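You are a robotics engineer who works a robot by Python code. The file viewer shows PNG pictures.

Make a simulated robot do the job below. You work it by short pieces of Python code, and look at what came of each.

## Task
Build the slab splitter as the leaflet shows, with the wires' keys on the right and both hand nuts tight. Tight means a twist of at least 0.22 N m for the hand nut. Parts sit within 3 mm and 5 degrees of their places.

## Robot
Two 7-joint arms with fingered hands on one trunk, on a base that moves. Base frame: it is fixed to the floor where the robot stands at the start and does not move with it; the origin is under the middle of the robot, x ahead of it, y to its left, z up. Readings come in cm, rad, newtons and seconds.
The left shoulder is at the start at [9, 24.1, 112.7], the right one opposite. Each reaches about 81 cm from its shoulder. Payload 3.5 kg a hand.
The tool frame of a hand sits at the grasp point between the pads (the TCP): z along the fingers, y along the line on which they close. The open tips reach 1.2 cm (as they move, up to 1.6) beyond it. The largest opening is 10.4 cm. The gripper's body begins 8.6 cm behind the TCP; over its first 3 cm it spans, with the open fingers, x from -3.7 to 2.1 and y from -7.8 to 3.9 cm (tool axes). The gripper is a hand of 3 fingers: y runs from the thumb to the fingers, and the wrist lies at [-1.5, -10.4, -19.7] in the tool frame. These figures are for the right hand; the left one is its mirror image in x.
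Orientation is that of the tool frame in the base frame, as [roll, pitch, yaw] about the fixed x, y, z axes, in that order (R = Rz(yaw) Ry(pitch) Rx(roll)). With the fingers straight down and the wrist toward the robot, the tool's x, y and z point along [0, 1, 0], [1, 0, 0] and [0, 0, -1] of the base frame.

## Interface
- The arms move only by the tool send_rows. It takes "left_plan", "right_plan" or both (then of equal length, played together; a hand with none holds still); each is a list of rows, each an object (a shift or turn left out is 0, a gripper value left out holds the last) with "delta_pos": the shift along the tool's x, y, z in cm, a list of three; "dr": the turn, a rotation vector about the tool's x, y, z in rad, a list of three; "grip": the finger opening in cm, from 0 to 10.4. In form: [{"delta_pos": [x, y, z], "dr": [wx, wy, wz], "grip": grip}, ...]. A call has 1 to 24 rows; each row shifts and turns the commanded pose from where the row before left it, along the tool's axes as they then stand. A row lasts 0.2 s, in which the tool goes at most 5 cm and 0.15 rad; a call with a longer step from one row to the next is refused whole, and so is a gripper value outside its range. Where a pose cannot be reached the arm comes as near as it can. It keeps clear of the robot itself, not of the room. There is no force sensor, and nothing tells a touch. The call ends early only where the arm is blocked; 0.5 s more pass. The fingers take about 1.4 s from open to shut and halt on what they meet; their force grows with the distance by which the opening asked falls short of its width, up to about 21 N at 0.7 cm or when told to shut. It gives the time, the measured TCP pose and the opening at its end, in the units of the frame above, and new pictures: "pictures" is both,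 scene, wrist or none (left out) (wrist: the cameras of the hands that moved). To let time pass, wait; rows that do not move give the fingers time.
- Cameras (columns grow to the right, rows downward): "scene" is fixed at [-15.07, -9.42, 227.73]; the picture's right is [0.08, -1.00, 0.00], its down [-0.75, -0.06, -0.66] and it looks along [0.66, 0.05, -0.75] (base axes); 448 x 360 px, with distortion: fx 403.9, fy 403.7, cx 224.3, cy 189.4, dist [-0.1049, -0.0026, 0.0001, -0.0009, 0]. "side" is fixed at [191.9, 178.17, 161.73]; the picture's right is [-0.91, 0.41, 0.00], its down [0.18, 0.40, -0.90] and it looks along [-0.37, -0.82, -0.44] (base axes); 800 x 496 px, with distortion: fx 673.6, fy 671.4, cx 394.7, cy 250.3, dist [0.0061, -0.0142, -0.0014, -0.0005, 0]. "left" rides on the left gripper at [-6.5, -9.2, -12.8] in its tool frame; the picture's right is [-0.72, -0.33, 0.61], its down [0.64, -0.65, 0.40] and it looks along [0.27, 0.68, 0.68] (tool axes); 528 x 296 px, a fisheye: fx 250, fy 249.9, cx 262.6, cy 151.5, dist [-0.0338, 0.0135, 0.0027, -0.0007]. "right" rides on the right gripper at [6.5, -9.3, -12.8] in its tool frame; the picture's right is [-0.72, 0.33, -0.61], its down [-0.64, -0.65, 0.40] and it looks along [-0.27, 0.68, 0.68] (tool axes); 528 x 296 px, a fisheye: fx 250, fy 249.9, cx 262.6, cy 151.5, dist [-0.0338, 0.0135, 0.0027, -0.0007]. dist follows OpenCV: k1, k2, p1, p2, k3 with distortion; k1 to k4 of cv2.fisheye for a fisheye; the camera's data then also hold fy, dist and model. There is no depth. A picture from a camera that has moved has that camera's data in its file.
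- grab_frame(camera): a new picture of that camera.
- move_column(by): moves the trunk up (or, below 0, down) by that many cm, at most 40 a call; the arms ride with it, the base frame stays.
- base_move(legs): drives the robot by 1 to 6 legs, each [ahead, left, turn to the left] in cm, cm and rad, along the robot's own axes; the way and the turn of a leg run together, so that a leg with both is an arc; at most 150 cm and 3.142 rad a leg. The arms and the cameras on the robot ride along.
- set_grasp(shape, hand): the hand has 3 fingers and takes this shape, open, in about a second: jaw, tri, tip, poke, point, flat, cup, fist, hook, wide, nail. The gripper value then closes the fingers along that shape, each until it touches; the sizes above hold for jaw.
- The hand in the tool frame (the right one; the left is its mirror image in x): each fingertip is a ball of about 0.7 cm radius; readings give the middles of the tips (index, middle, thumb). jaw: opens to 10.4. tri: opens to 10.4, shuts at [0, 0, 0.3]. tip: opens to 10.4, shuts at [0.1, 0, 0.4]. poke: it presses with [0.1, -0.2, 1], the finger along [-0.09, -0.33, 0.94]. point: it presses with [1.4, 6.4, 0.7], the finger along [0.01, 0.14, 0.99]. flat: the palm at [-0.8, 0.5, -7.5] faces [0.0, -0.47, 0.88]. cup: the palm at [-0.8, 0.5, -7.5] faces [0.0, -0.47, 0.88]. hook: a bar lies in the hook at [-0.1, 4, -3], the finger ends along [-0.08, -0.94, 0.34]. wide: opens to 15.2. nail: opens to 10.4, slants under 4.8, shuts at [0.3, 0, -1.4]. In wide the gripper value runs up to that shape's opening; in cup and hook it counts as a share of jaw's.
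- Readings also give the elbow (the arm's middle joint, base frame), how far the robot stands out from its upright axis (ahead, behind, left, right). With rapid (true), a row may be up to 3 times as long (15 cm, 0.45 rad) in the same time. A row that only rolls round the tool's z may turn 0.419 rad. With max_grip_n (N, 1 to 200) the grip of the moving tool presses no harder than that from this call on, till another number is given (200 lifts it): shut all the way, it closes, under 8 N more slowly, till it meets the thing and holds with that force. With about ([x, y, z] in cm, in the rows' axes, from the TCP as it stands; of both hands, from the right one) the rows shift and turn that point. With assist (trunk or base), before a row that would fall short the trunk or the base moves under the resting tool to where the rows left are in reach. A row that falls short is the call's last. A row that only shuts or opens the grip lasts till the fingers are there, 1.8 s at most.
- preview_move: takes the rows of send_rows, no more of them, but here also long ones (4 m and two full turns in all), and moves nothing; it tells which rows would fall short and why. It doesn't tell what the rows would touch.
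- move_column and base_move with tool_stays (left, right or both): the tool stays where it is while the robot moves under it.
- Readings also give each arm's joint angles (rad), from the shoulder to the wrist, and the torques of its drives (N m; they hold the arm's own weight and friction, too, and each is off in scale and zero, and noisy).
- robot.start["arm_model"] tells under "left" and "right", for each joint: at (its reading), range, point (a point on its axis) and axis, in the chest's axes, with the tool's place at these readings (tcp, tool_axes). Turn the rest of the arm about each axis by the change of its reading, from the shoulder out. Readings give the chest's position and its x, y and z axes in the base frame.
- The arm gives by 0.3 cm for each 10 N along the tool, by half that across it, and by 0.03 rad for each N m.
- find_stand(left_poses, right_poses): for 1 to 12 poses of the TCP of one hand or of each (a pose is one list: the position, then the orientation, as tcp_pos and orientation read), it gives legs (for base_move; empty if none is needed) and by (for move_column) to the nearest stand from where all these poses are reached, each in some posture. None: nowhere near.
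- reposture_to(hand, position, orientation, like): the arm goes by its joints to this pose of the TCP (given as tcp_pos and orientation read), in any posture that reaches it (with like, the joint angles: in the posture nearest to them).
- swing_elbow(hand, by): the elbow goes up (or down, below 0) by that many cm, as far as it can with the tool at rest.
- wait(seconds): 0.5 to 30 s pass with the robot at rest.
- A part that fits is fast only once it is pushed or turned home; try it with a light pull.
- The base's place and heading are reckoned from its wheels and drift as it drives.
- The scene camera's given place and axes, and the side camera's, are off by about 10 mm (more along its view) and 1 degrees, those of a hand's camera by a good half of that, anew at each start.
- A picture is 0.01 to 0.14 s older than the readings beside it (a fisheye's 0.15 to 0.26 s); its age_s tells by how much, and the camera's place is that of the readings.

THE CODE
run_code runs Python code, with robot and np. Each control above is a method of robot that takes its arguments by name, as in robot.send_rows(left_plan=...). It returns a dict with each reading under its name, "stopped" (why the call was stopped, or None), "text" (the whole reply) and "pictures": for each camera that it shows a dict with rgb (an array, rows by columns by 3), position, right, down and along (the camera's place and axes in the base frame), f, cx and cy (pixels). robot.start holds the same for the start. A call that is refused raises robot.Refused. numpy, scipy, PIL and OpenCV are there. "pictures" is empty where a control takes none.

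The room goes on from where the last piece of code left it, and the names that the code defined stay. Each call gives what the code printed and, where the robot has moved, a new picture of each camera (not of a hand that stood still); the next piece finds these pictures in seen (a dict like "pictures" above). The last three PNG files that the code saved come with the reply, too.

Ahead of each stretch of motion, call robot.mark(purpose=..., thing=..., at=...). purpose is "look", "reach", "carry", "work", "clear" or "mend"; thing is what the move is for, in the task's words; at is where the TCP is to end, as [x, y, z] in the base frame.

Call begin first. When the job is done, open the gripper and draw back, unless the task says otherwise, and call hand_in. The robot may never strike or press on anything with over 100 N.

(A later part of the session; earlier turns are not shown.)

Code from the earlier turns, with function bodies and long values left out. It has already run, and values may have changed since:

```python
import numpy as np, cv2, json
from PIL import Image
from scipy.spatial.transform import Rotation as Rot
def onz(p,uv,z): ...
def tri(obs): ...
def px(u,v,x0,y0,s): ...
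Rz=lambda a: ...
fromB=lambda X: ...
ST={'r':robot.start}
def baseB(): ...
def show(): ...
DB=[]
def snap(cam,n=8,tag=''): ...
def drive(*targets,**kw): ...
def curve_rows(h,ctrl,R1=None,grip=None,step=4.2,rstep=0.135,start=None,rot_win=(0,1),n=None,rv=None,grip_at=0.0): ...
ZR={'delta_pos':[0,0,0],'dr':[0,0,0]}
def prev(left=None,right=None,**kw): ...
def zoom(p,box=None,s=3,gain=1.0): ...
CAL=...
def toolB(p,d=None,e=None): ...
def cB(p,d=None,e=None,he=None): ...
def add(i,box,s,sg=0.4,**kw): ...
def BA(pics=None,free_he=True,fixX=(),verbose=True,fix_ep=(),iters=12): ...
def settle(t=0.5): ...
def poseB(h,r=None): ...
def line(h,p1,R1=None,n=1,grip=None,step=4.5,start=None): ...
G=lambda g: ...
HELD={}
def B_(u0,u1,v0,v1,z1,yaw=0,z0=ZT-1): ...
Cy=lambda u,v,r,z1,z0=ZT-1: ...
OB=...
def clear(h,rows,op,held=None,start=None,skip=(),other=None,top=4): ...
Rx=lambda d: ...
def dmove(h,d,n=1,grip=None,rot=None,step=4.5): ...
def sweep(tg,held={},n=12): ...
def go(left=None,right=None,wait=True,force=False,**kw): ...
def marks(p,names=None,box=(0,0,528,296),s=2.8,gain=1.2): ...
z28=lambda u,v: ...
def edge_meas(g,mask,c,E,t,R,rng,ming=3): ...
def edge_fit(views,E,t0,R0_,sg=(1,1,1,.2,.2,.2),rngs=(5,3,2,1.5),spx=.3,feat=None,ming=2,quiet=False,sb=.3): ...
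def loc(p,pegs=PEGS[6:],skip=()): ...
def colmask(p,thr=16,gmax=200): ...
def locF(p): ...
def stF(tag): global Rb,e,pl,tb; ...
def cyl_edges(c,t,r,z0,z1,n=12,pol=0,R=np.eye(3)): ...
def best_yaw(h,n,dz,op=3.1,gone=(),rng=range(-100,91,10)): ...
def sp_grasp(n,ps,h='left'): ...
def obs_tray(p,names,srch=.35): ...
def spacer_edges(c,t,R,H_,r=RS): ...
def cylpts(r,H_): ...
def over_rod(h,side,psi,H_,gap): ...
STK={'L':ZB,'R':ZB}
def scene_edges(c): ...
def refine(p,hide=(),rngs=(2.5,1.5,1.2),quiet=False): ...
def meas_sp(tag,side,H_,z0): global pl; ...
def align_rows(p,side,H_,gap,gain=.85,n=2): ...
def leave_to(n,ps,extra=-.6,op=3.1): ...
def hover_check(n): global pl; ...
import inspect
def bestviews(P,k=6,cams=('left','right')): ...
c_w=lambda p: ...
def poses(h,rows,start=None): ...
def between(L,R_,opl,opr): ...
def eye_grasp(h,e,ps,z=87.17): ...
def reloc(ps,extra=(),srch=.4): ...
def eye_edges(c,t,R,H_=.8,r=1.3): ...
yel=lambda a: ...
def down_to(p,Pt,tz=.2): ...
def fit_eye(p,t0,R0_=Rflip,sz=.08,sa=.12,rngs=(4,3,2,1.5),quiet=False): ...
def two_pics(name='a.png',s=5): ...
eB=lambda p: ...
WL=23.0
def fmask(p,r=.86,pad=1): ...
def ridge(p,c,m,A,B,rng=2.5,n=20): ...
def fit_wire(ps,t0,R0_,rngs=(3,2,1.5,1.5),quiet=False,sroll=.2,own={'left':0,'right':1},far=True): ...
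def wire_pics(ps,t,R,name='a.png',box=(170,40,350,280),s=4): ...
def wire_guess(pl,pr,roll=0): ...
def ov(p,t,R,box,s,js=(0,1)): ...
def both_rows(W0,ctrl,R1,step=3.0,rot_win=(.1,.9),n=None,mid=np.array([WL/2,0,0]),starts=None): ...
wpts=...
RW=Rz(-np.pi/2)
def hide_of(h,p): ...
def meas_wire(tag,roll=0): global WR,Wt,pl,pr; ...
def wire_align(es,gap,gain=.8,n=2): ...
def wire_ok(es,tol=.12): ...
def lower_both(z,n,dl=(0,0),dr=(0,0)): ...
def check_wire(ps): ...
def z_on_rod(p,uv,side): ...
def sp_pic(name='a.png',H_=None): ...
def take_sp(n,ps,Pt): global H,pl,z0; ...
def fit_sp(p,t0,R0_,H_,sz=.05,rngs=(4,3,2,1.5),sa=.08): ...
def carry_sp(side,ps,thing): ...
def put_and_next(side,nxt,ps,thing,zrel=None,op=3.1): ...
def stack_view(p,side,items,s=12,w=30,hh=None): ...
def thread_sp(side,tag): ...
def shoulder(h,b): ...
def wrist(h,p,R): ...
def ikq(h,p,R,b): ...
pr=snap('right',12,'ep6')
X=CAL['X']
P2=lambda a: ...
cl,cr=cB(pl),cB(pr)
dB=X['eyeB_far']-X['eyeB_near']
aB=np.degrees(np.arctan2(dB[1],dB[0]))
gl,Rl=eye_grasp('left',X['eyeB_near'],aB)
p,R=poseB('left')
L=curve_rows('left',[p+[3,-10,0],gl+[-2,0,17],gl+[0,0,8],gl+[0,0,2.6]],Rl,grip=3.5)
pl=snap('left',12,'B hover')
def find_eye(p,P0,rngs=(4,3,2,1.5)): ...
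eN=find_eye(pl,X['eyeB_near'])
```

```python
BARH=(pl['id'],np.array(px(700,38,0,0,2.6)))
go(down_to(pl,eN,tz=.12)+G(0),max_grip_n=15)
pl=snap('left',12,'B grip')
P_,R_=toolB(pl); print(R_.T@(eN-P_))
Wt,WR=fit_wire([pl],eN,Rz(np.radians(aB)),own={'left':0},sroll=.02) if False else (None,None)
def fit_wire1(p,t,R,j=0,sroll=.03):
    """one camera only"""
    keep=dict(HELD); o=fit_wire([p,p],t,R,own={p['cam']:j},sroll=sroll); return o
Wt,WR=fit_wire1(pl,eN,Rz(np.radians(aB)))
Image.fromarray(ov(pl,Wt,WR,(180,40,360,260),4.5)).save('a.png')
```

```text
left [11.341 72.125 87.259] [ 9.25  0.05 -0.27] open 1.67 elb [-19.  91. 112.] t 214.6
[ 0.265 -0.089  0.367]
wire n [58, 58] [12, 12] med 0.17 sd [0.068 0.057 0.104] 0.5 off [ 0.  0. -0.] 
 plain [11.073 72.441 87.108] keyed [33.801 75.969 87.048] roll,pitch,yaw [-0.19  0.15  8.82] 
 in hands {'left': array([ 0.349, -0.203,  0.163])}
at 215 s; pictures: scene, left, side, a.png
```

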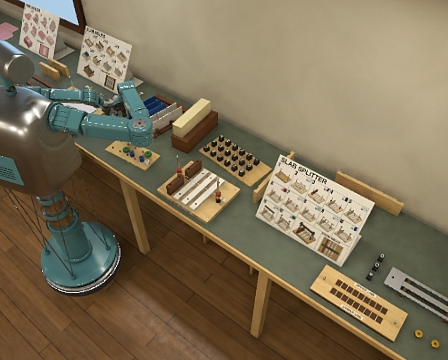

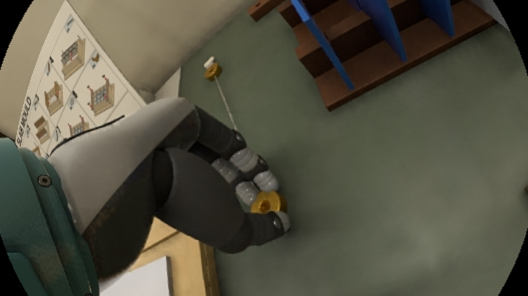

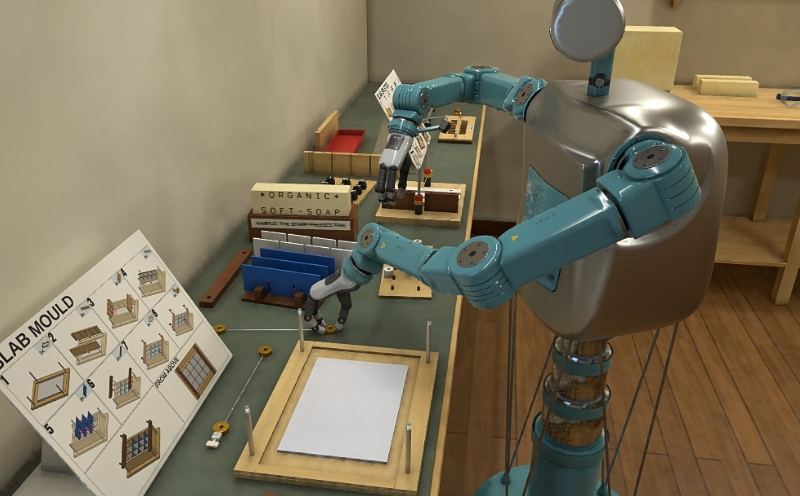

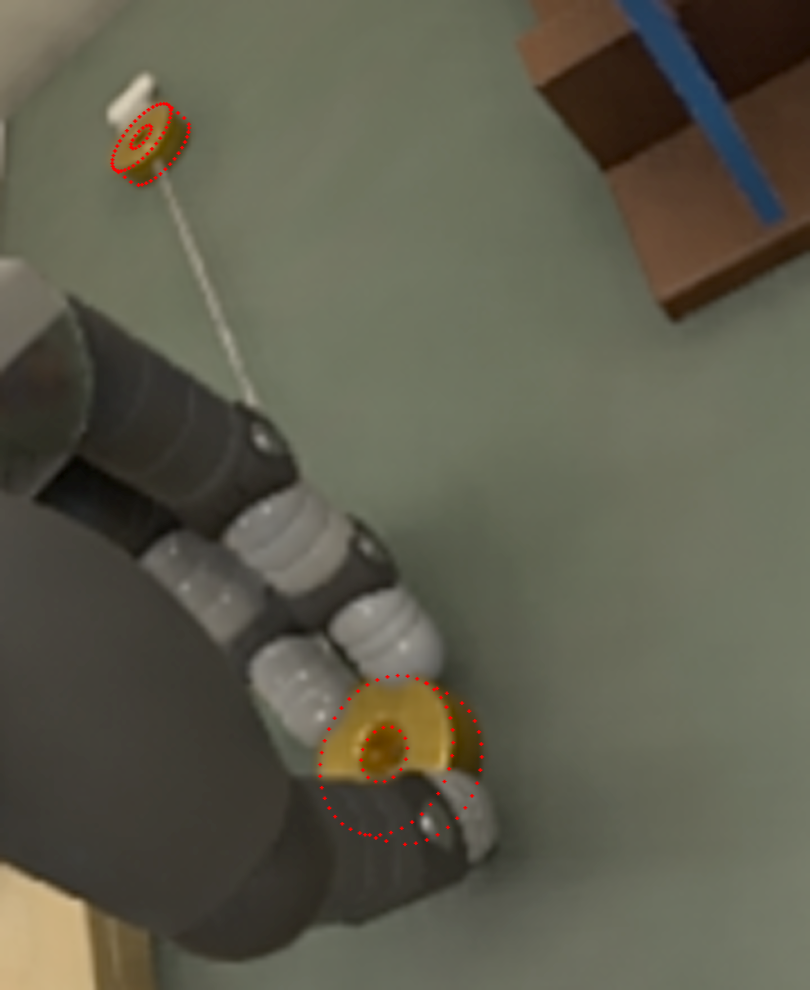

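```python
p,R=poseB('left'); e0=np.array([-4,71.,0]); a1=5; Q=Rz(np.radians(a1-aB)); R1=Q@R; p1=e0-R1@HELD['left'][0]; p1[2]=p[2]+.45
L=line('left',p+[-.6,-.1,.6],n=1)+curve_rows('left',[p1],R1,step=1.9,start=(p+[-.6,-.1,.6],R))
e1=e0+Rz(np.radians(a1))@[WL,0,0]; gr,Rr=eye_grasp('right',e1,a1+90-10)
q,_=poseB('right'); R_=curve_rows('right',[q+[14,10,1],gr+[1,0,22],gr+[0,0,9],gr+[0,0,3]],Rr,grip=3.5,n=len(L)+3)
print(len(L),len(R_),clear('left',L,1.6,skip=('table',)),clear('right',R_,3.5),between(L,R_,1.6,3.5)); t=prev(L+[ZR]*4,R_+line('right',gr,start=(gr+[0,0,3],Rr))); print(t[:80])
assert 'every row' in t and min(between(L,R_,1.6,3.5))>3 and clear('right',R_,3.5)[0][1][0]>1.5
robot.mark(purpose='carry',thing='wire',at=list(fromB(p1))); go(L,R_)
pl=snap('left',12,'B drawn'); pr=snap('right',12,'B drawn')
P_,R_=toolB(pl); Wt,WR=fit_wire([pl,pr],P_+R_@HELD['left'][0],Rz(np.radians(a1)),own={'left':0},sroll=.05,rngs=(6,4,3,2,1.5))
Image.fromarray(np.vstack([ov(p,Wt+o,WR,(0,0,528,296),2.4) for p,o in zip((pl,pr),fit_wire.off)])).save('a.png')
```

```text
9 12 [('mould', (4.53, 0, 4)), ('rack', (5.84, 0, 3)), ('mrod1', (6.76, 0, 10)), ('divid2', (7.02, 0, 9))] [('table', (2.92, 11, 0)), ('mould', (3.7, 11, 0)), ('rack', (4.49, 11, 11)), ('mrod1', (5.02, 11, 5))] [12.6, 10.6, 10.3, 11.4, 13.7, 13.1, 13.3, 14.4, 16.0, 17.4, 16.4, 14.1, 12.3]
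every row is in reach
left fingertips at the last pose, as now bent (base frame)
left [-3.77  70.548 87.488] [4.78 0.09 0.15] open 1.65 elb [-24.  97. 108.] t 217.9
right [18.691 73.195 89.95 ] [85.04  0.02 -0.01] open 3.52 elb [ -3.  46. 113.] t 217.9
wire n [42, 16] [12, 19] med 0.18 sd [0.042 0.049 0.106] 0.7 off [-0.088  0.089 -0.046] 
 plain [-4.108 70.808 87.535] keyed [18.867 71.81  87.93 ] roll,pitch,yaw [-3.62 -0.98  2.5 ] 
 in hands {'left': array([ 0.253, -0.306, -0.02 ])}
at 218 s; pictures: scene, right, left, side, a.png
```

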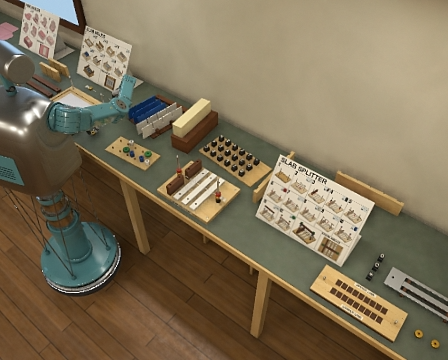

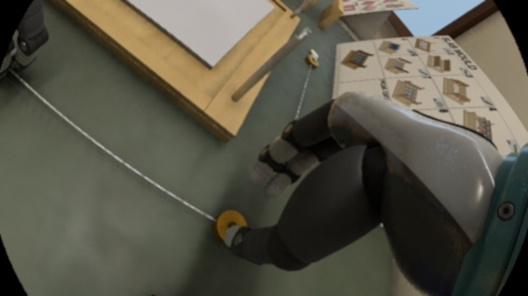

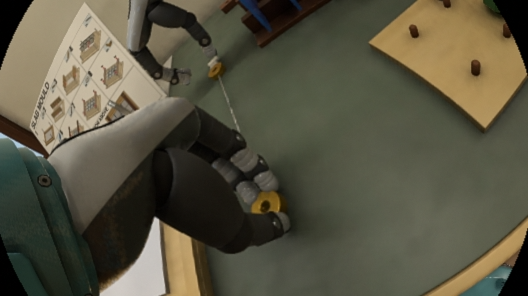

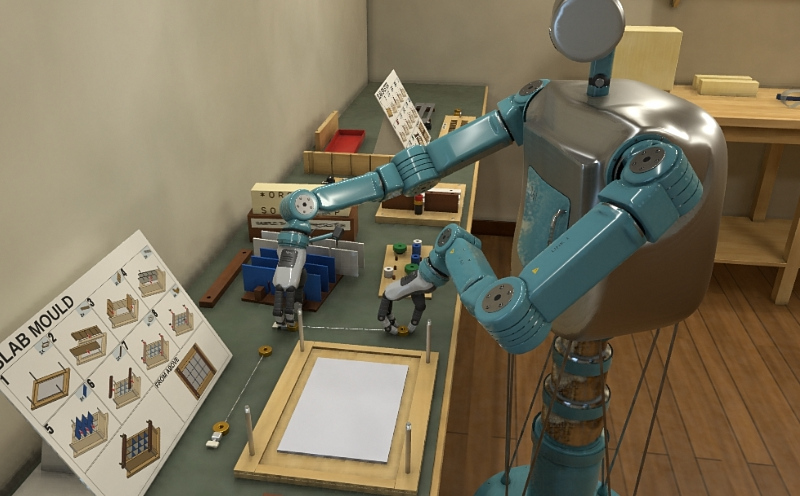

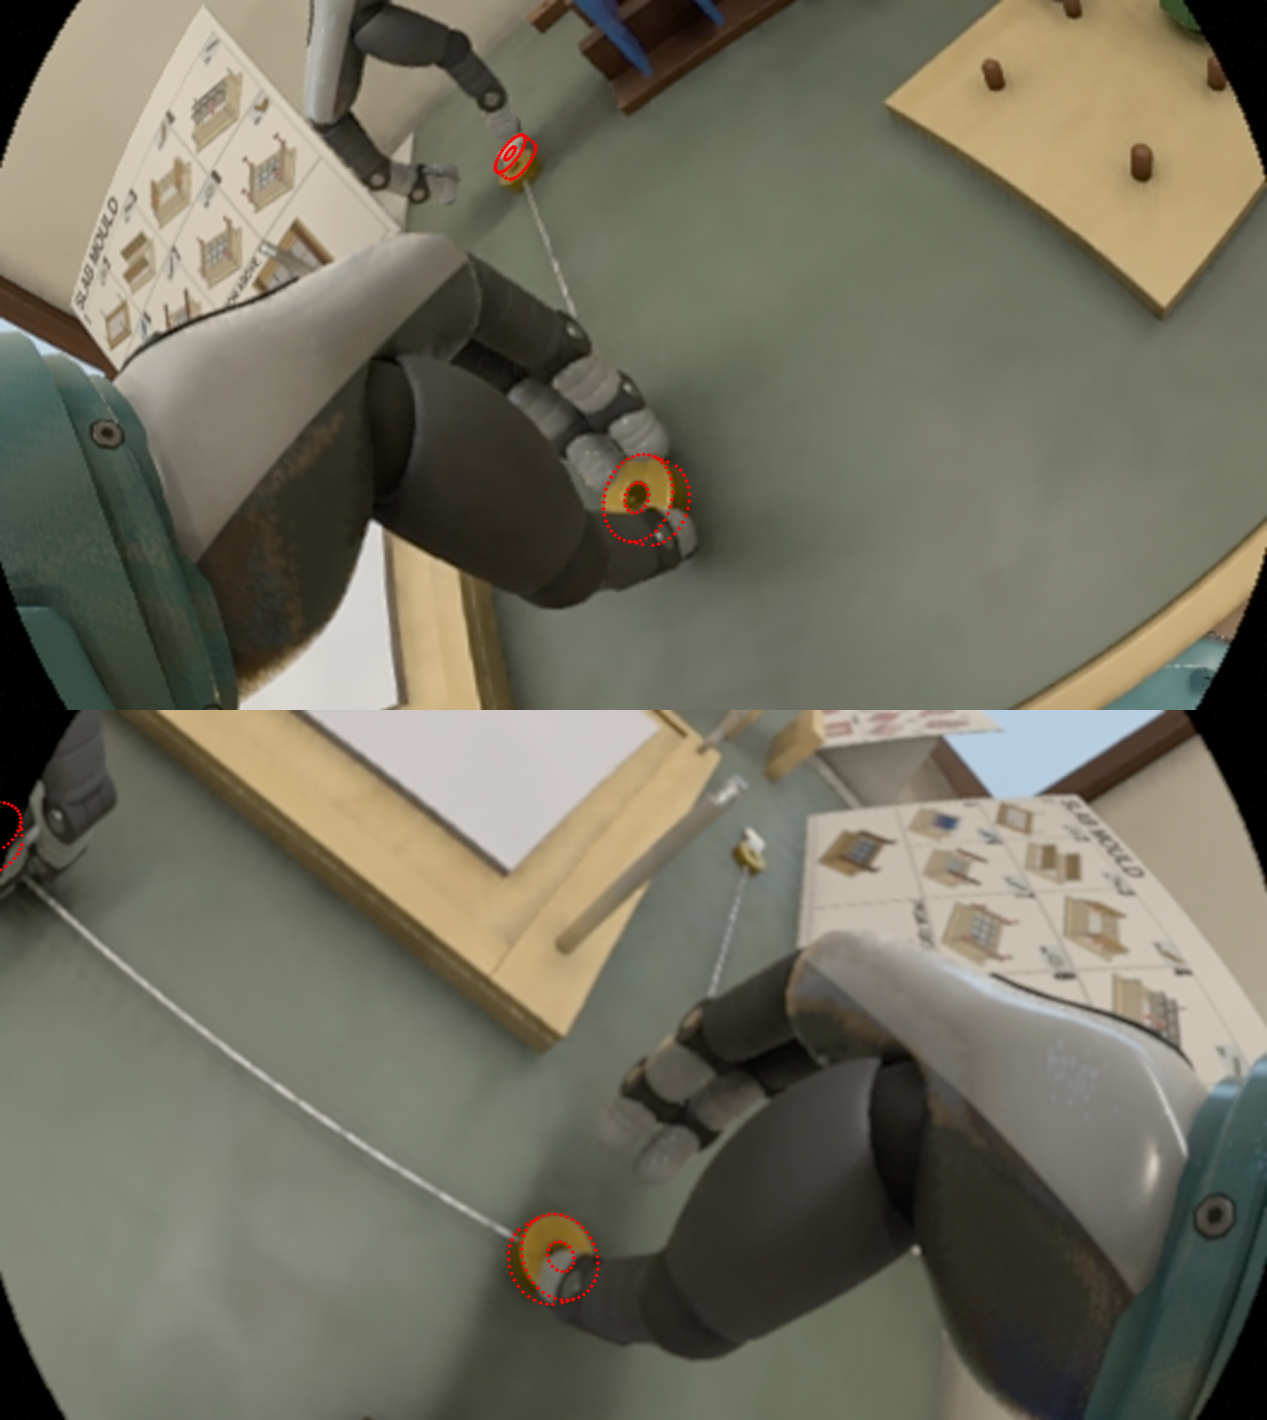

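```python
HELD['left']=(np.array([.35,-.2,.22]),HELD['left'][1])
eF,res=tri([(cB(pl),np.array(px(514,170,0,0,2.4))),(cB(pr),np.array(px(560,1256-710,0,0,2.4)))]); print(eF,res)
a=eB(pl); d=(eF-a)/np.linalg.norm(eF-a); print(np.linalg.norm(eF-a)); y=np.cross([0,0,1],d); y/=np.linalg.norm(y)
Wt,WR=fit_wire([pl,pr],a,np.c_[d,y,np.cross(d,y)],own={'left':0},sroll=.05,rngs=(2.5,2,1.5,1.5))
Image.fromarray(np.hstack([ov(pl,Wt+fit_wire.off[0],WR,(180,40,320,250),4.5),ov(pr,Wt+fit_wire.off[1],WR,(170,80,310,290),4.5)])).save('a.png')
```

```text
[19.361 72.468 86.738] [array([ 0.5, -0.2]), array([ 0.4, -0.9])]
23.388427112712538
wire n [61, 17] [12, 20] med 0.16 sd [0.021 0.024 0.049] 0.6 off [ 0.041 -0.014  0.08 ] 
 plain [-3.856 70.904 87.32 ] keyed [19.103 72.241 87.01 ] roll,pitch,yaw [-0.56  0.77  3.33] 
 in hands {'left': array([ 0.384, -0.108,  0.259])}
at 218 s; pictures: a.png
```

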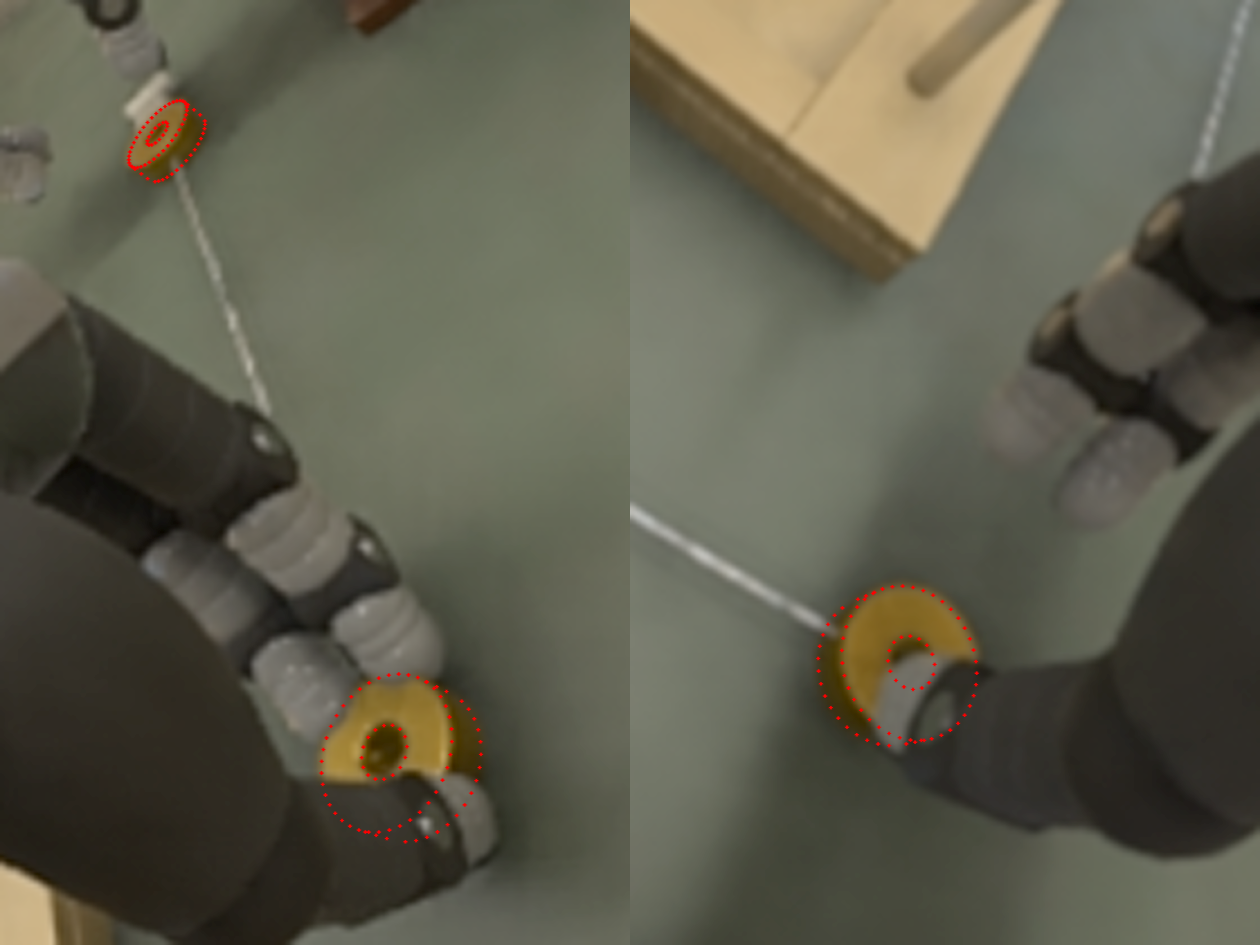

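```python
eF=Wt+fit_wire.off[1]+WR@[WL,0,0]; eF[2]-=.05
P_,R_=toolB(pr); g=eF-R_@[-.28,0,.12]; rows=curve_rows('right',[np.r_[g[:2],P_[2]-.6],g+[0,0,1],g],n=5,start=(P_,R_))
robot.mark(purpose='reach',thing='wire',at=list(fromB(g)))
go(None,rows+G(0),max_grip_n=15)
pl=snap('left',12,'B grip2'); pr=snap('right',12,'B grip2'); HELD['right']=(np.array([-.28,-.15,.25]),None)
Wt,WR=fit_wire([pl,pr],*wire_guess(pl,pr))
def wire_look(name='a.png'): Image.fromarray(np.hstack([ov(pl,Wt+fit_wire.off[0],WR,(235,165,315,245),9,(0,)),ov(pr,Wt+fit_wire.off[1],WR,(205,165,285,245),9,(1,))])).save(name)
wire_look()
b=baseB(); Qb=Rz(np.radians(b[2])); m0=Wt+WR@[WL/2,0,0]; goal=np.array([b[0],b[1],106.6])+Qb@[45,6,0]; R1=Qb@RW
L0,R0_=dmove('left',[0,0,2.4],n=3),dmove('right',[0,0,2.7],n=3); st=[poses(h,r_)[-1] for h,r_ in(('left',L0),('right',R0_))]
L,R_=both_rows((Wt+[0,0,2.5],Rz(np.arctan2(WR[1,0],WR[0,0]))),[m0+[0,0,17],m0+[-2,2,20],goal],R1,rot_win=(.3,1),n=24,starts=st)
print(len(L),clear('left',L,1.5,held=(wpts,HELD['left']),start=st[0]),clear('right',R_,1.5,start=st[1])); print(prev(L0+L[:21],R0_+R_[:21])[:200]); print(max(np.linalg.norm(w['delta_pos']) for w in L+R_))
for h,rw,s_ in(('left',L,st[0]),('right',R_,st[1])):
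    print(h,[ikq(h,p,R,b) for p,R in poses(h,rw,s_)[::4]])
```

```text
right [18.891 72.198 87.305] [85.1   0.05 -0.03] open 1.89 elb [ -3.  46. 112.] t 221.0
wire n [46, 26] [12, 19] med 0.18 sd [0.045 0.059 0.109] 0.8 off [0.072 0.037 0.079] 
 plain [-3.721 71.006 87.206] keyed [19.25  72.137 86.965] roll,pitch,yaw [-1.22  0.6   2.82] 
 in hands {'left': array([ 0.438, -0.013,  0.382]), 'right': array([-0.425, -0.019,  0.295])}
24 [('table', (2.14, 0, 23)), ('rack', (5.67, 0, 23)), ('mould', (6.67, 0, 23)), ('mrod3', (7.53, 13, 2))] [('table', (3.12, 0, 0)), ('rack', (4.67, 0, 2)), ('divid2', (4.82, 0, 13)), ('mould', (4.97, 0, 3))]
every row is in reach
left fingertips at the last pose, as now bent (base frame): [[145.5, 89.9, 106.3], [147.3, 89.9, 106.3], [145.9, 93.1, 106.4]]
right fingertips at the last pose, as now bent (bas
1.6202561450959263
left [(0.0, 0.48, 36.1), (0.0, 0.42, 34.1), (0.0, 0.42, 31.5), (0.0, 0.31, 28.2), (0.0, 0.33, 28.1), (0.0, 0.48, 31.5), (0.0, 0.72, 36.9)]
right [(0.0, 0.66, 51.8), (0.0, 0.69, 50.4), (0.0, 0.76, 48.5), (0.0, 0.79, 43.0), (0.0, 0.71, 37.4), (0.0, 0.54, 33.2), (0.0, 0.39, 31.8)]
at 221 s; pictures: scene, right, side, a.png
```

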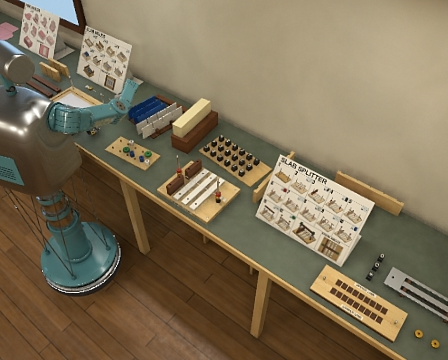

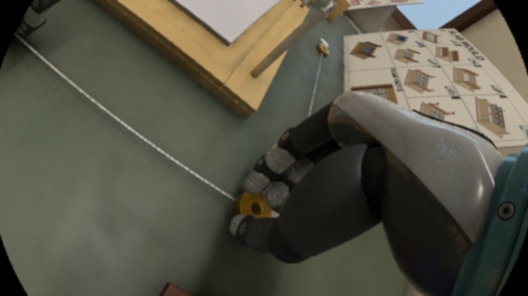

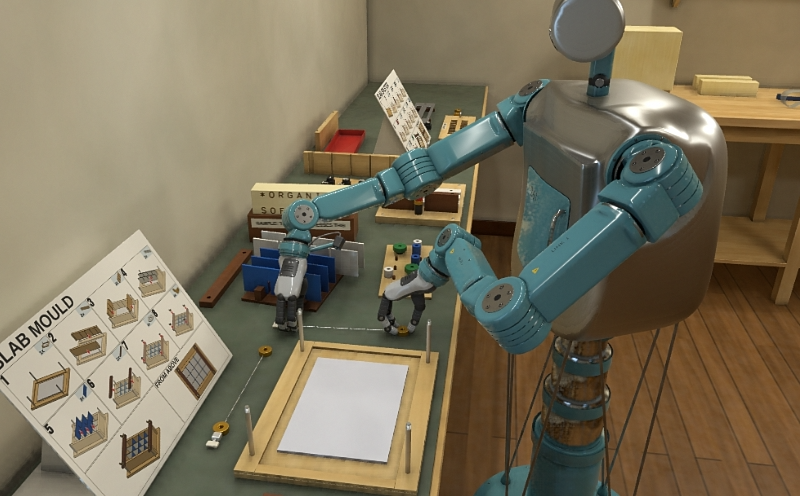

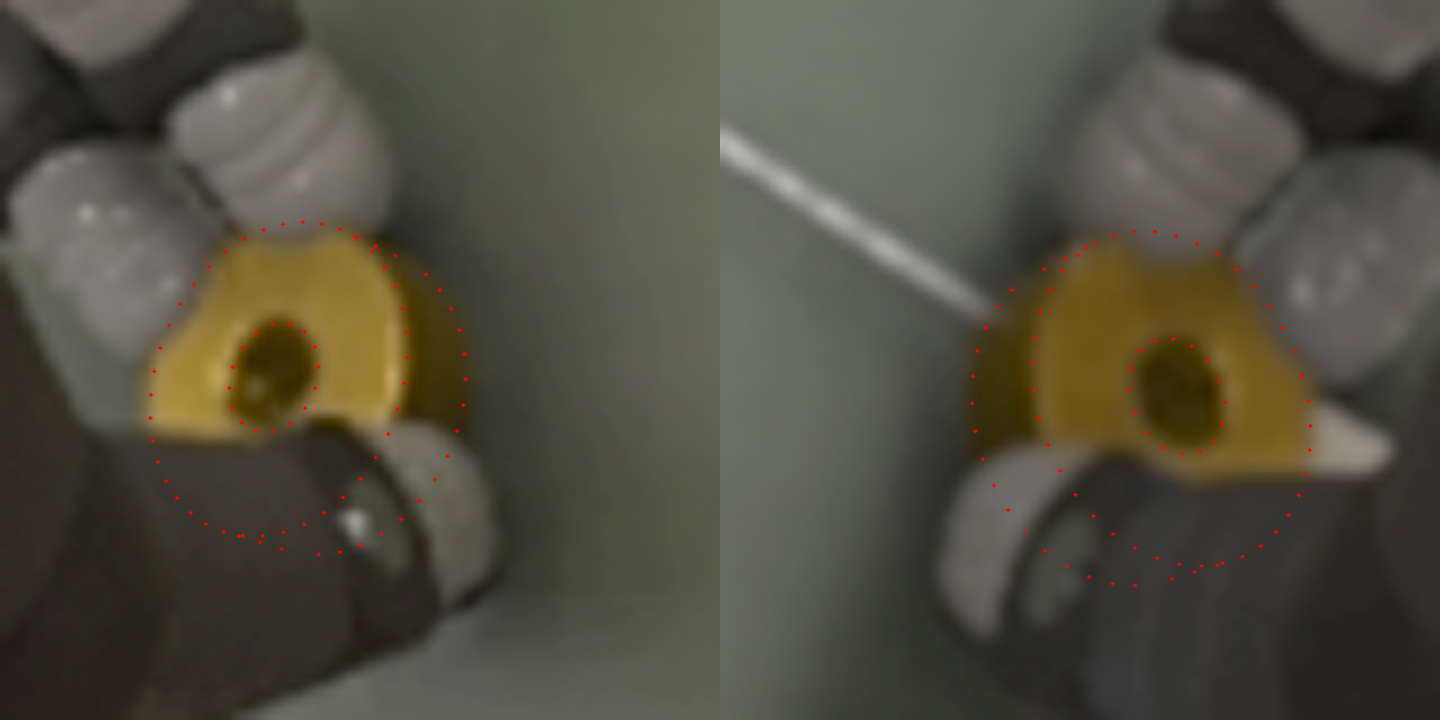

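```python
robot.mark(purpose='carry',thing='wire',at=list(fromB(np.array([0,0,96.6]))))
go(L0,R0_)
pl=snap('left',12,'B lift'); pr=snap('right',12,'B lift'); Wt,WR=fit_wire([pl,pr],*wire_guess(pl,pr))
assert all(HELD[h][0][2]<.5 for h in HELD) and min(ST['r']['left_opening'],ST['r']['right_opening'])>1.2
m0=Wt+WR@[WL/2,0,0]
L,R_=both_rows((Wt,Rz(np.arctan2(WR[1,0],WR[0,0]))),[m0+[0,0,15],m0+[-2,2,17.5],goal],R1,rot_win=(.25,1),n=20)
c1,c2=clear('left',L,1.5,held=(wpts,HELD['left'])),clear('right',R_,1.5); print(len(L),c1,c2); assert min(c1[0][1][0],c2[0][1][0])>1.5
go(L,R_)
pl=snap('left',12,'B up'); pr=snap('right',12,'B up'); Wt,WR=fit_wire([pl,pr],*wire_guess(pl,pr)); wire_look()
sweep((-45,-6,0),held={'left':(wpts,HELD['left'])})
```

```text
left [-3.692 70.604 89.743] [4.84 0.06 0.14] open 1.52 elb [-24.  97. 109.] t 222.6
right [18.928 72.247 90.073] [85.08  0.03 -0.05] open 1.72 elb [ -3.  45. 113.] t 222.6
wire n [46, 21] [12, 19] med 0.17 sd [0.047 0.061 0.112] 0.8 off [ 0.064 -0.012  0.008] 
 plain [-3.638 71.121 89.268] keyed [19.328 72.311 89.629] roll,pitch,yaw [-1.96 -0.9   2.97] 
 in hands {'left': array([0.513, 0.059, 0.517]), 'right': array([-0.443,  0.067,  0.411])}
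Traceback (most recent call last):
  File "code131", line 4, in <module>
    assert all(HELD[h][0][2]<.5 for h in HELD) and min(ST['r']['left_opening'],ST['r']['right_opening'])>1.2
           ^^^^^^^^^^^^^^^^^^^^^^^^^^^^^^^^^^^^^^^^^^^^^^^^^^^^^^^^^^^^^^^^^^^^^^^^^^^^^^^^^^^^^^^^^^^^^^^^^
AssertionError
at 223 s; pictures: scene, right, left, side
```

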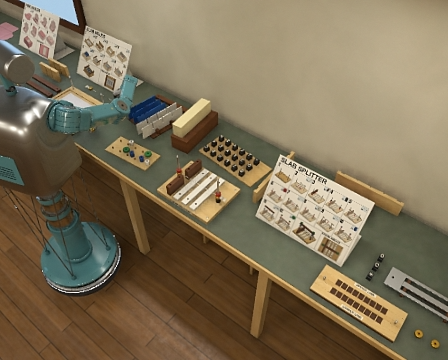

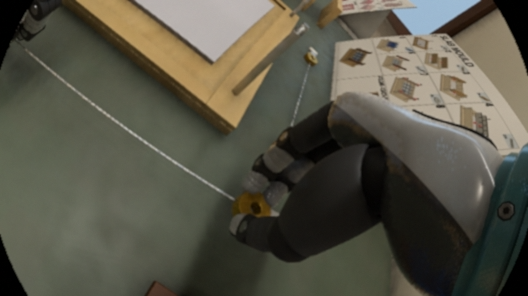

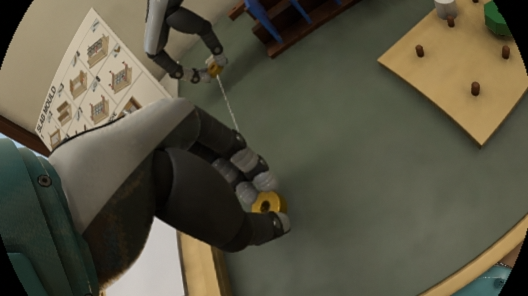

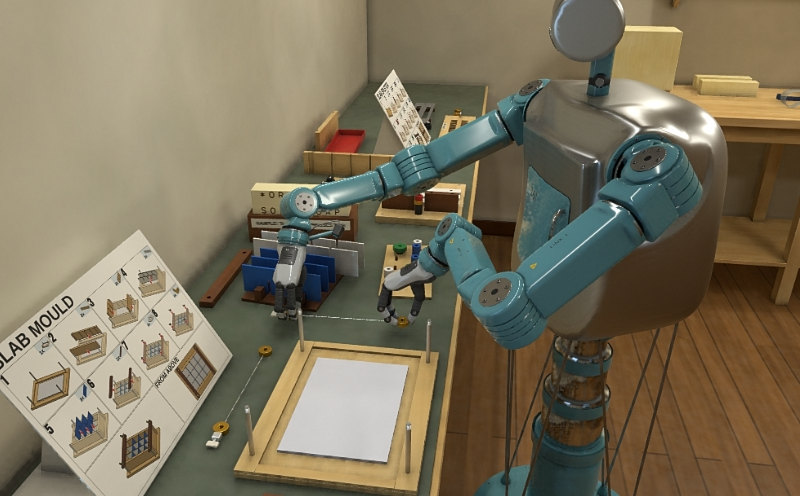

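```python
print([(p['id'],p['cam'],p['tag']) for p in DB[-10:]])
A_l=[p for p in DB if p['tag']=='A lift2']; 
top=[zoom(p,(240,165,305,240),7,1.4) for p in(A_l[0],DB[pl['id']-4],DB[pl['id']-2],pl)]
bot=[zoom(p,(220,165,285,240),7,1.6) for p in(A_l[1],DB[pr['id']-2],DB[pr['id']-2],pr)]
Image.fromarray(np.vstack([np.hstack(top),np.hstack(bot)])).save('a.png')
for p in(DB[pl['id']-2],pl,DB[pr['id']-2],pr): print(p['r'][p['cam']+'_fingertips'])
```

```text
[(116, 'left', 'ep6'), (117, 'right', 'ep6'), (118, 'left', 'B hover'), (119, 'left', 'B grip'), (120, 'left', 'B drawn'), (121, 'right', 'B drawn'), (122, 'left', 'B grip2'), (123, 'right', 'B grip2'), (124, 'left', 'B lift'), (125, 'right', 'B lift')]
[[-0.6, 1.35, 0.35], [1.12, 1.52, 0.38], [0.05, -1.7, 0.29]]
[[-0.6, 1.35, 0.35], [1.12, 1.52, 0.38], [0.05, -1.7, 0.29]]
[[0.67, 1.43, 0.34], [-1.18, 1.65, 0.32], [0.01, -1.7, 0.29]]
[[0.73, 1.42, 0.35], [-1.08, 1.63, 0.4], [0.01, -1.62, 0.32]]
at 223 s; pictures: a.png
```

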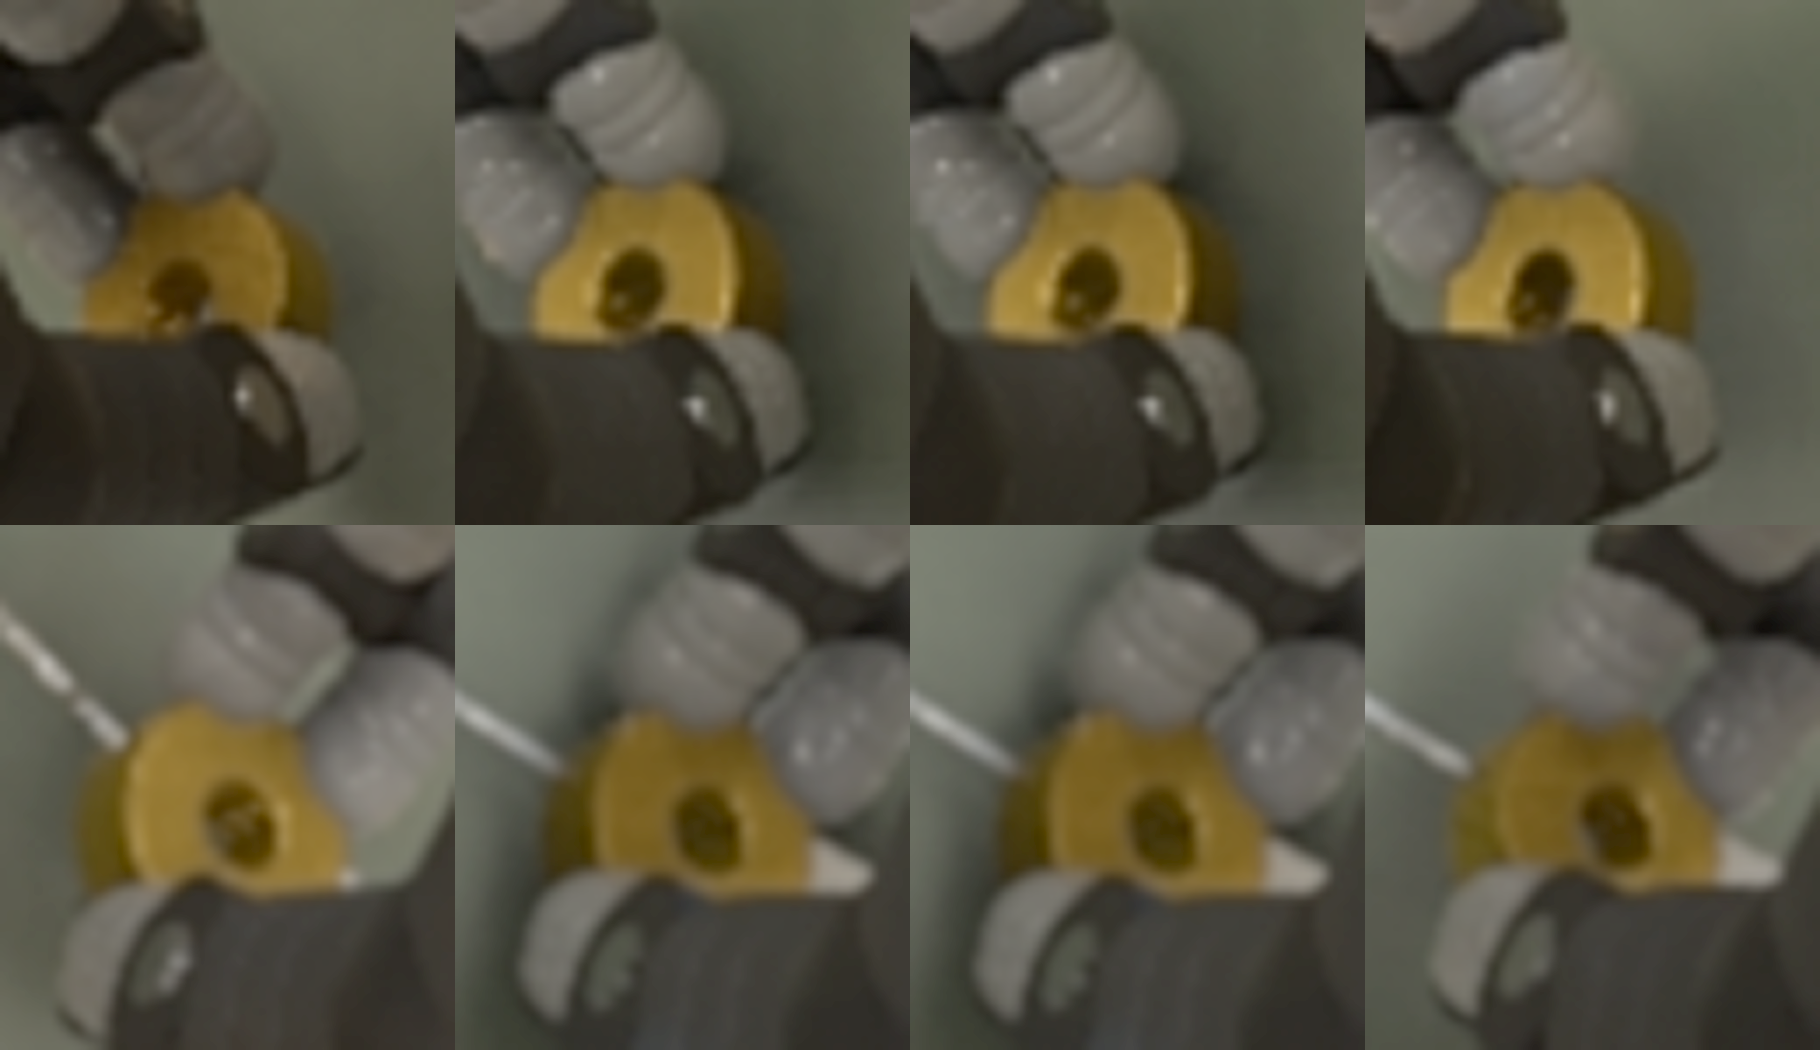

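```python
src=inspect.getsource(fit_wire)
src=src.replace("far=True):","far=True,zp=None):").replace("x/np.r_[.5,.5,.5,sroll,.03,.03,.07,.07,.07]]","x/np.r_[.5,.5,.5,sroll,.03,.03,.07,.07,.07],[((TB[k][1].T@(t+off(x,k)+R@[WL*own[p['cam']],0,0]-TB[k][0]))[2]-zp[p['cam']])/.04 for k,p in enumerate(ps) if zp and p['cam'] in zp]]").replace("    x=np.zeros(9);","    TB=[toolB(p) for p in ps]; x=np.zeros(9);")
FW_SRC=src; exec(src,globals())
ZP={'left':.27,'right':.27}
HELD['left']=(np.array([.39,-.1,.27]),None); HELD['right']=(np.array([-.38,-.05,.27]),None)
Wt,WR=fit_wire([pl,pr],*wire_guess(pl,pr),zp=ZP)
m0=Wt+WR@[WL/2,0,0]
L,R_=both_rows((Wt,WR),[m0+[0,0,15],m0+[-2,2,17.5],goal],R1@Rx(np.degrees(Rot.from_matrix(WR).as_euler('xyz')[0])),rot_win=(.25,1),n=20)
c1,c2=clear('left',L,1.5,held=(wpts,HELD['left'])),clear('right',R_,1.5); print(len(L),c1,c2); assert min(c1[0][1][0],c2[0][1][0])>1.5
go(L,R_)
pl=snap('left',12,'B up'); pr=snap('right',12,'B up'); Wt,WR=fit_wire([pl,pr],*wire_guess(pl,pr),zp=ZP); wire_look()
sweep((-45,-6,0),held={'left':(wpts,HELD['left'])})
```

```text
wire n [44, 22] [13, 19] med 0.18 sd [0.018 0.022 0.038] 0.7 off [ 0.149 -0.045  0.06 ] 
 plain [-3.745 70.984 89.521] keyed [19.219 72.253 89.73 ] roll,pitch,yaw [-2.79 -0.52  3.16] 
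 in hands {'left': array([ 0.406, -0.1  ,  0.29 ]), 'right': array([-0.383, -0.013,  0.285])}
20 [('table', (2.4, 0, 22)), ('rack', (5.88, 0, 23)), ('mould', (6.62, 0, 23)), ('mrod3', (7.48, 10, 2))] [('table', (3.27, 0, 0)), ('rack', (4.76, 0, 2)), ('divid2', (4.91, 0, 13)), ('mould', (5.04, 0, 3))]
left [ -5.839  93.167 106.89 ] [-68.66  -0.19  -0.05] open 1.73 elb [-34. 113. 121.] t 227.5
right [  2.154  71.913 106.956] [11.36 -0.03  0.59] open 1.79 elb [ -1.  43. 116.] t 227.5
wire n [41, 22] [10, 7] med 0.17 sd [0.026 0.015 0.038] 0.8 off [ 0.022 -0.146  0.039] 
 plain [ -5.444  93.368 106.628] keyed [  2.169  71.664 106.673] roll,pitch,yaw [ -1.21  -0.11 -70.67] 
 in hands {'left': array([ 0.456, -0.101,  0.285]), 'right': array([-0.348, -0.049,  0.264])}
left ends [ -0.6  11.6 106.9] [-88.  -0.  -0.] [('rodL', (2.45, 11, 22)), ('rodR', (2.51, 11, 23)), ('mrod3', (10.18, 1, 22))]
right ends [ -0.2 -11.1 107. ] [-8. -0.  1.] [('rodR', (3.22, 11, 1)), ('rodL', (3.34, 8, 2)), ('soap', (9.73, 5, 1))]
at 227 s; pictures: scene, right, left, side, a.png
```

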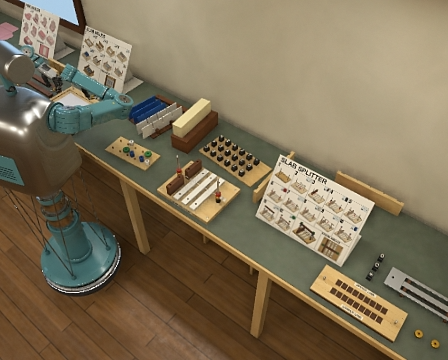

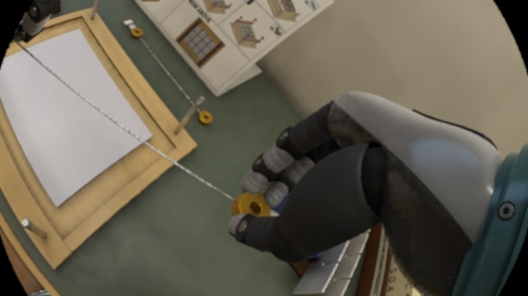

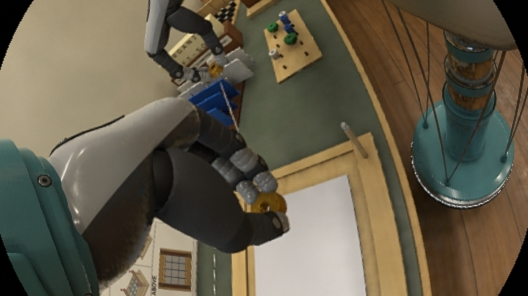

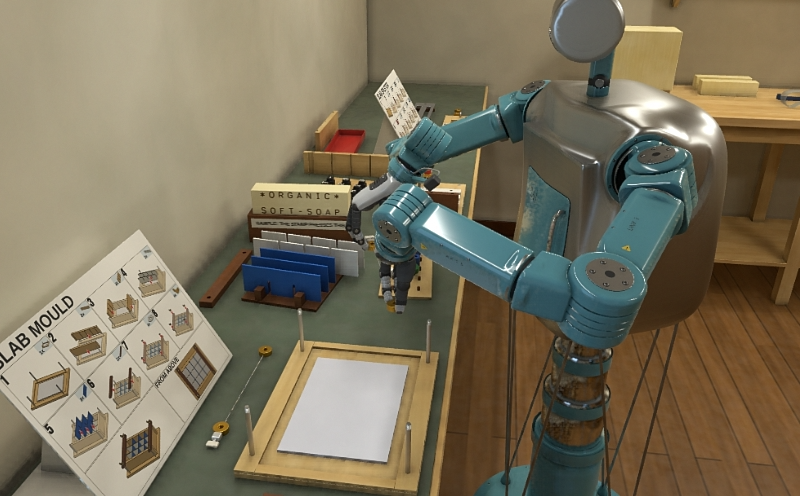

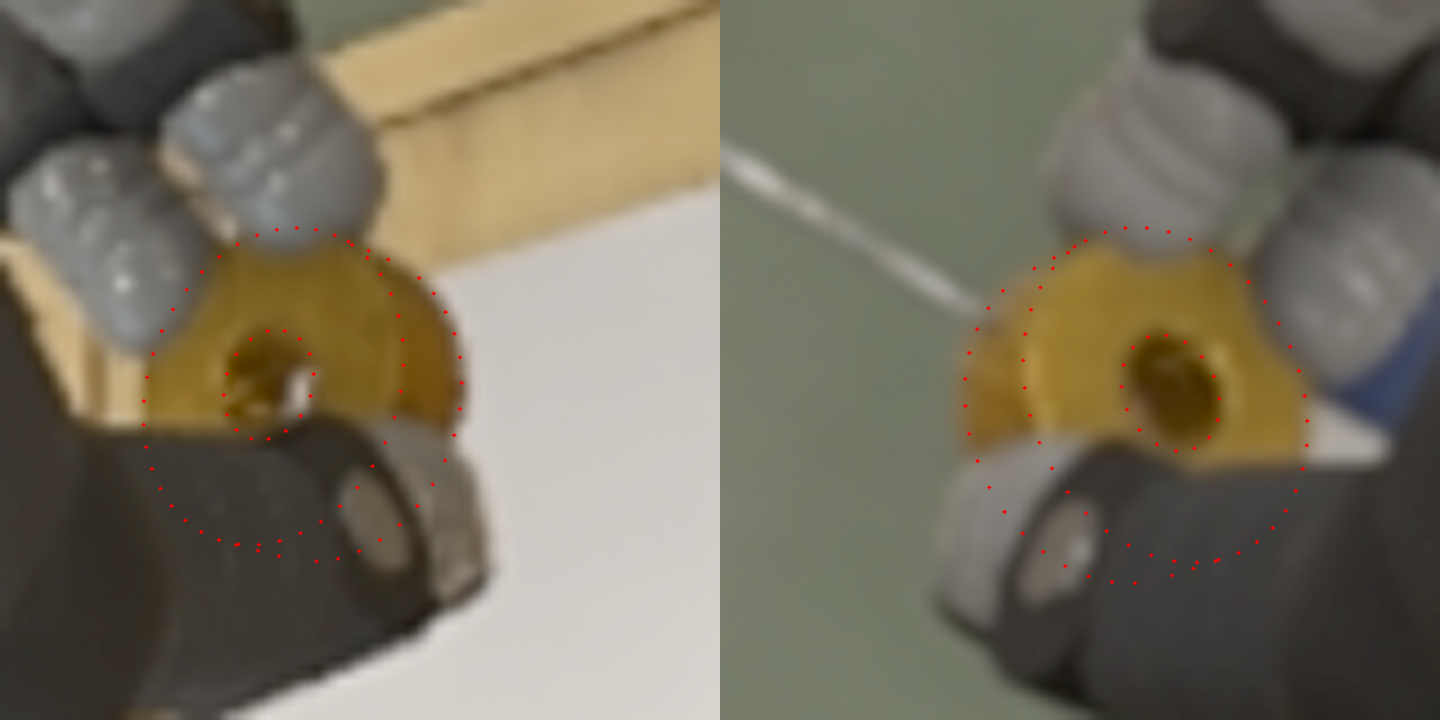

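```python
r=drive((-45,-6,0)); print(r.get('stopped')); settle()
pl=snap('left',12,'ep7'); pr=snap('right',12,'ep7')
nm=['sR_n','sR_f','sM_n','sM_f','sL_n','sL_f','screwFL','screwFR','screwBR','brd_FL','brd_FR','brd_BL','brd_BR']
Image.fromarray(marks(pl,nm)).save('a.png'); Image.fromarray(marks(pr,nm)).save('b.png'); show()
```

```text
None
t 231.8 base [-44.445  -6.328   1.809] chest [65.08, 29.61, 127.21] pitch 4.6
left [ -0.317  12.785 106.807] [-86.504  -0.139  -0.162] open 1.63 jaw elbow [-20.707  40.406 121.25 ] q [1.306, 0.895, -1.119, 1.778, 1.819, -1.3, -0.735]
right [  0.798  -9.828 106.925] [-6.412 -0.144  0.51 ] open 1.79 jaw elbow [-11.477 -36.086 115.46 ] q [1.206, 0.311, -1.129, 2.054, 0.59, -2.005, 1.419]
at 232 s; pictures: scene, right, left, side, a.png, b.png
```

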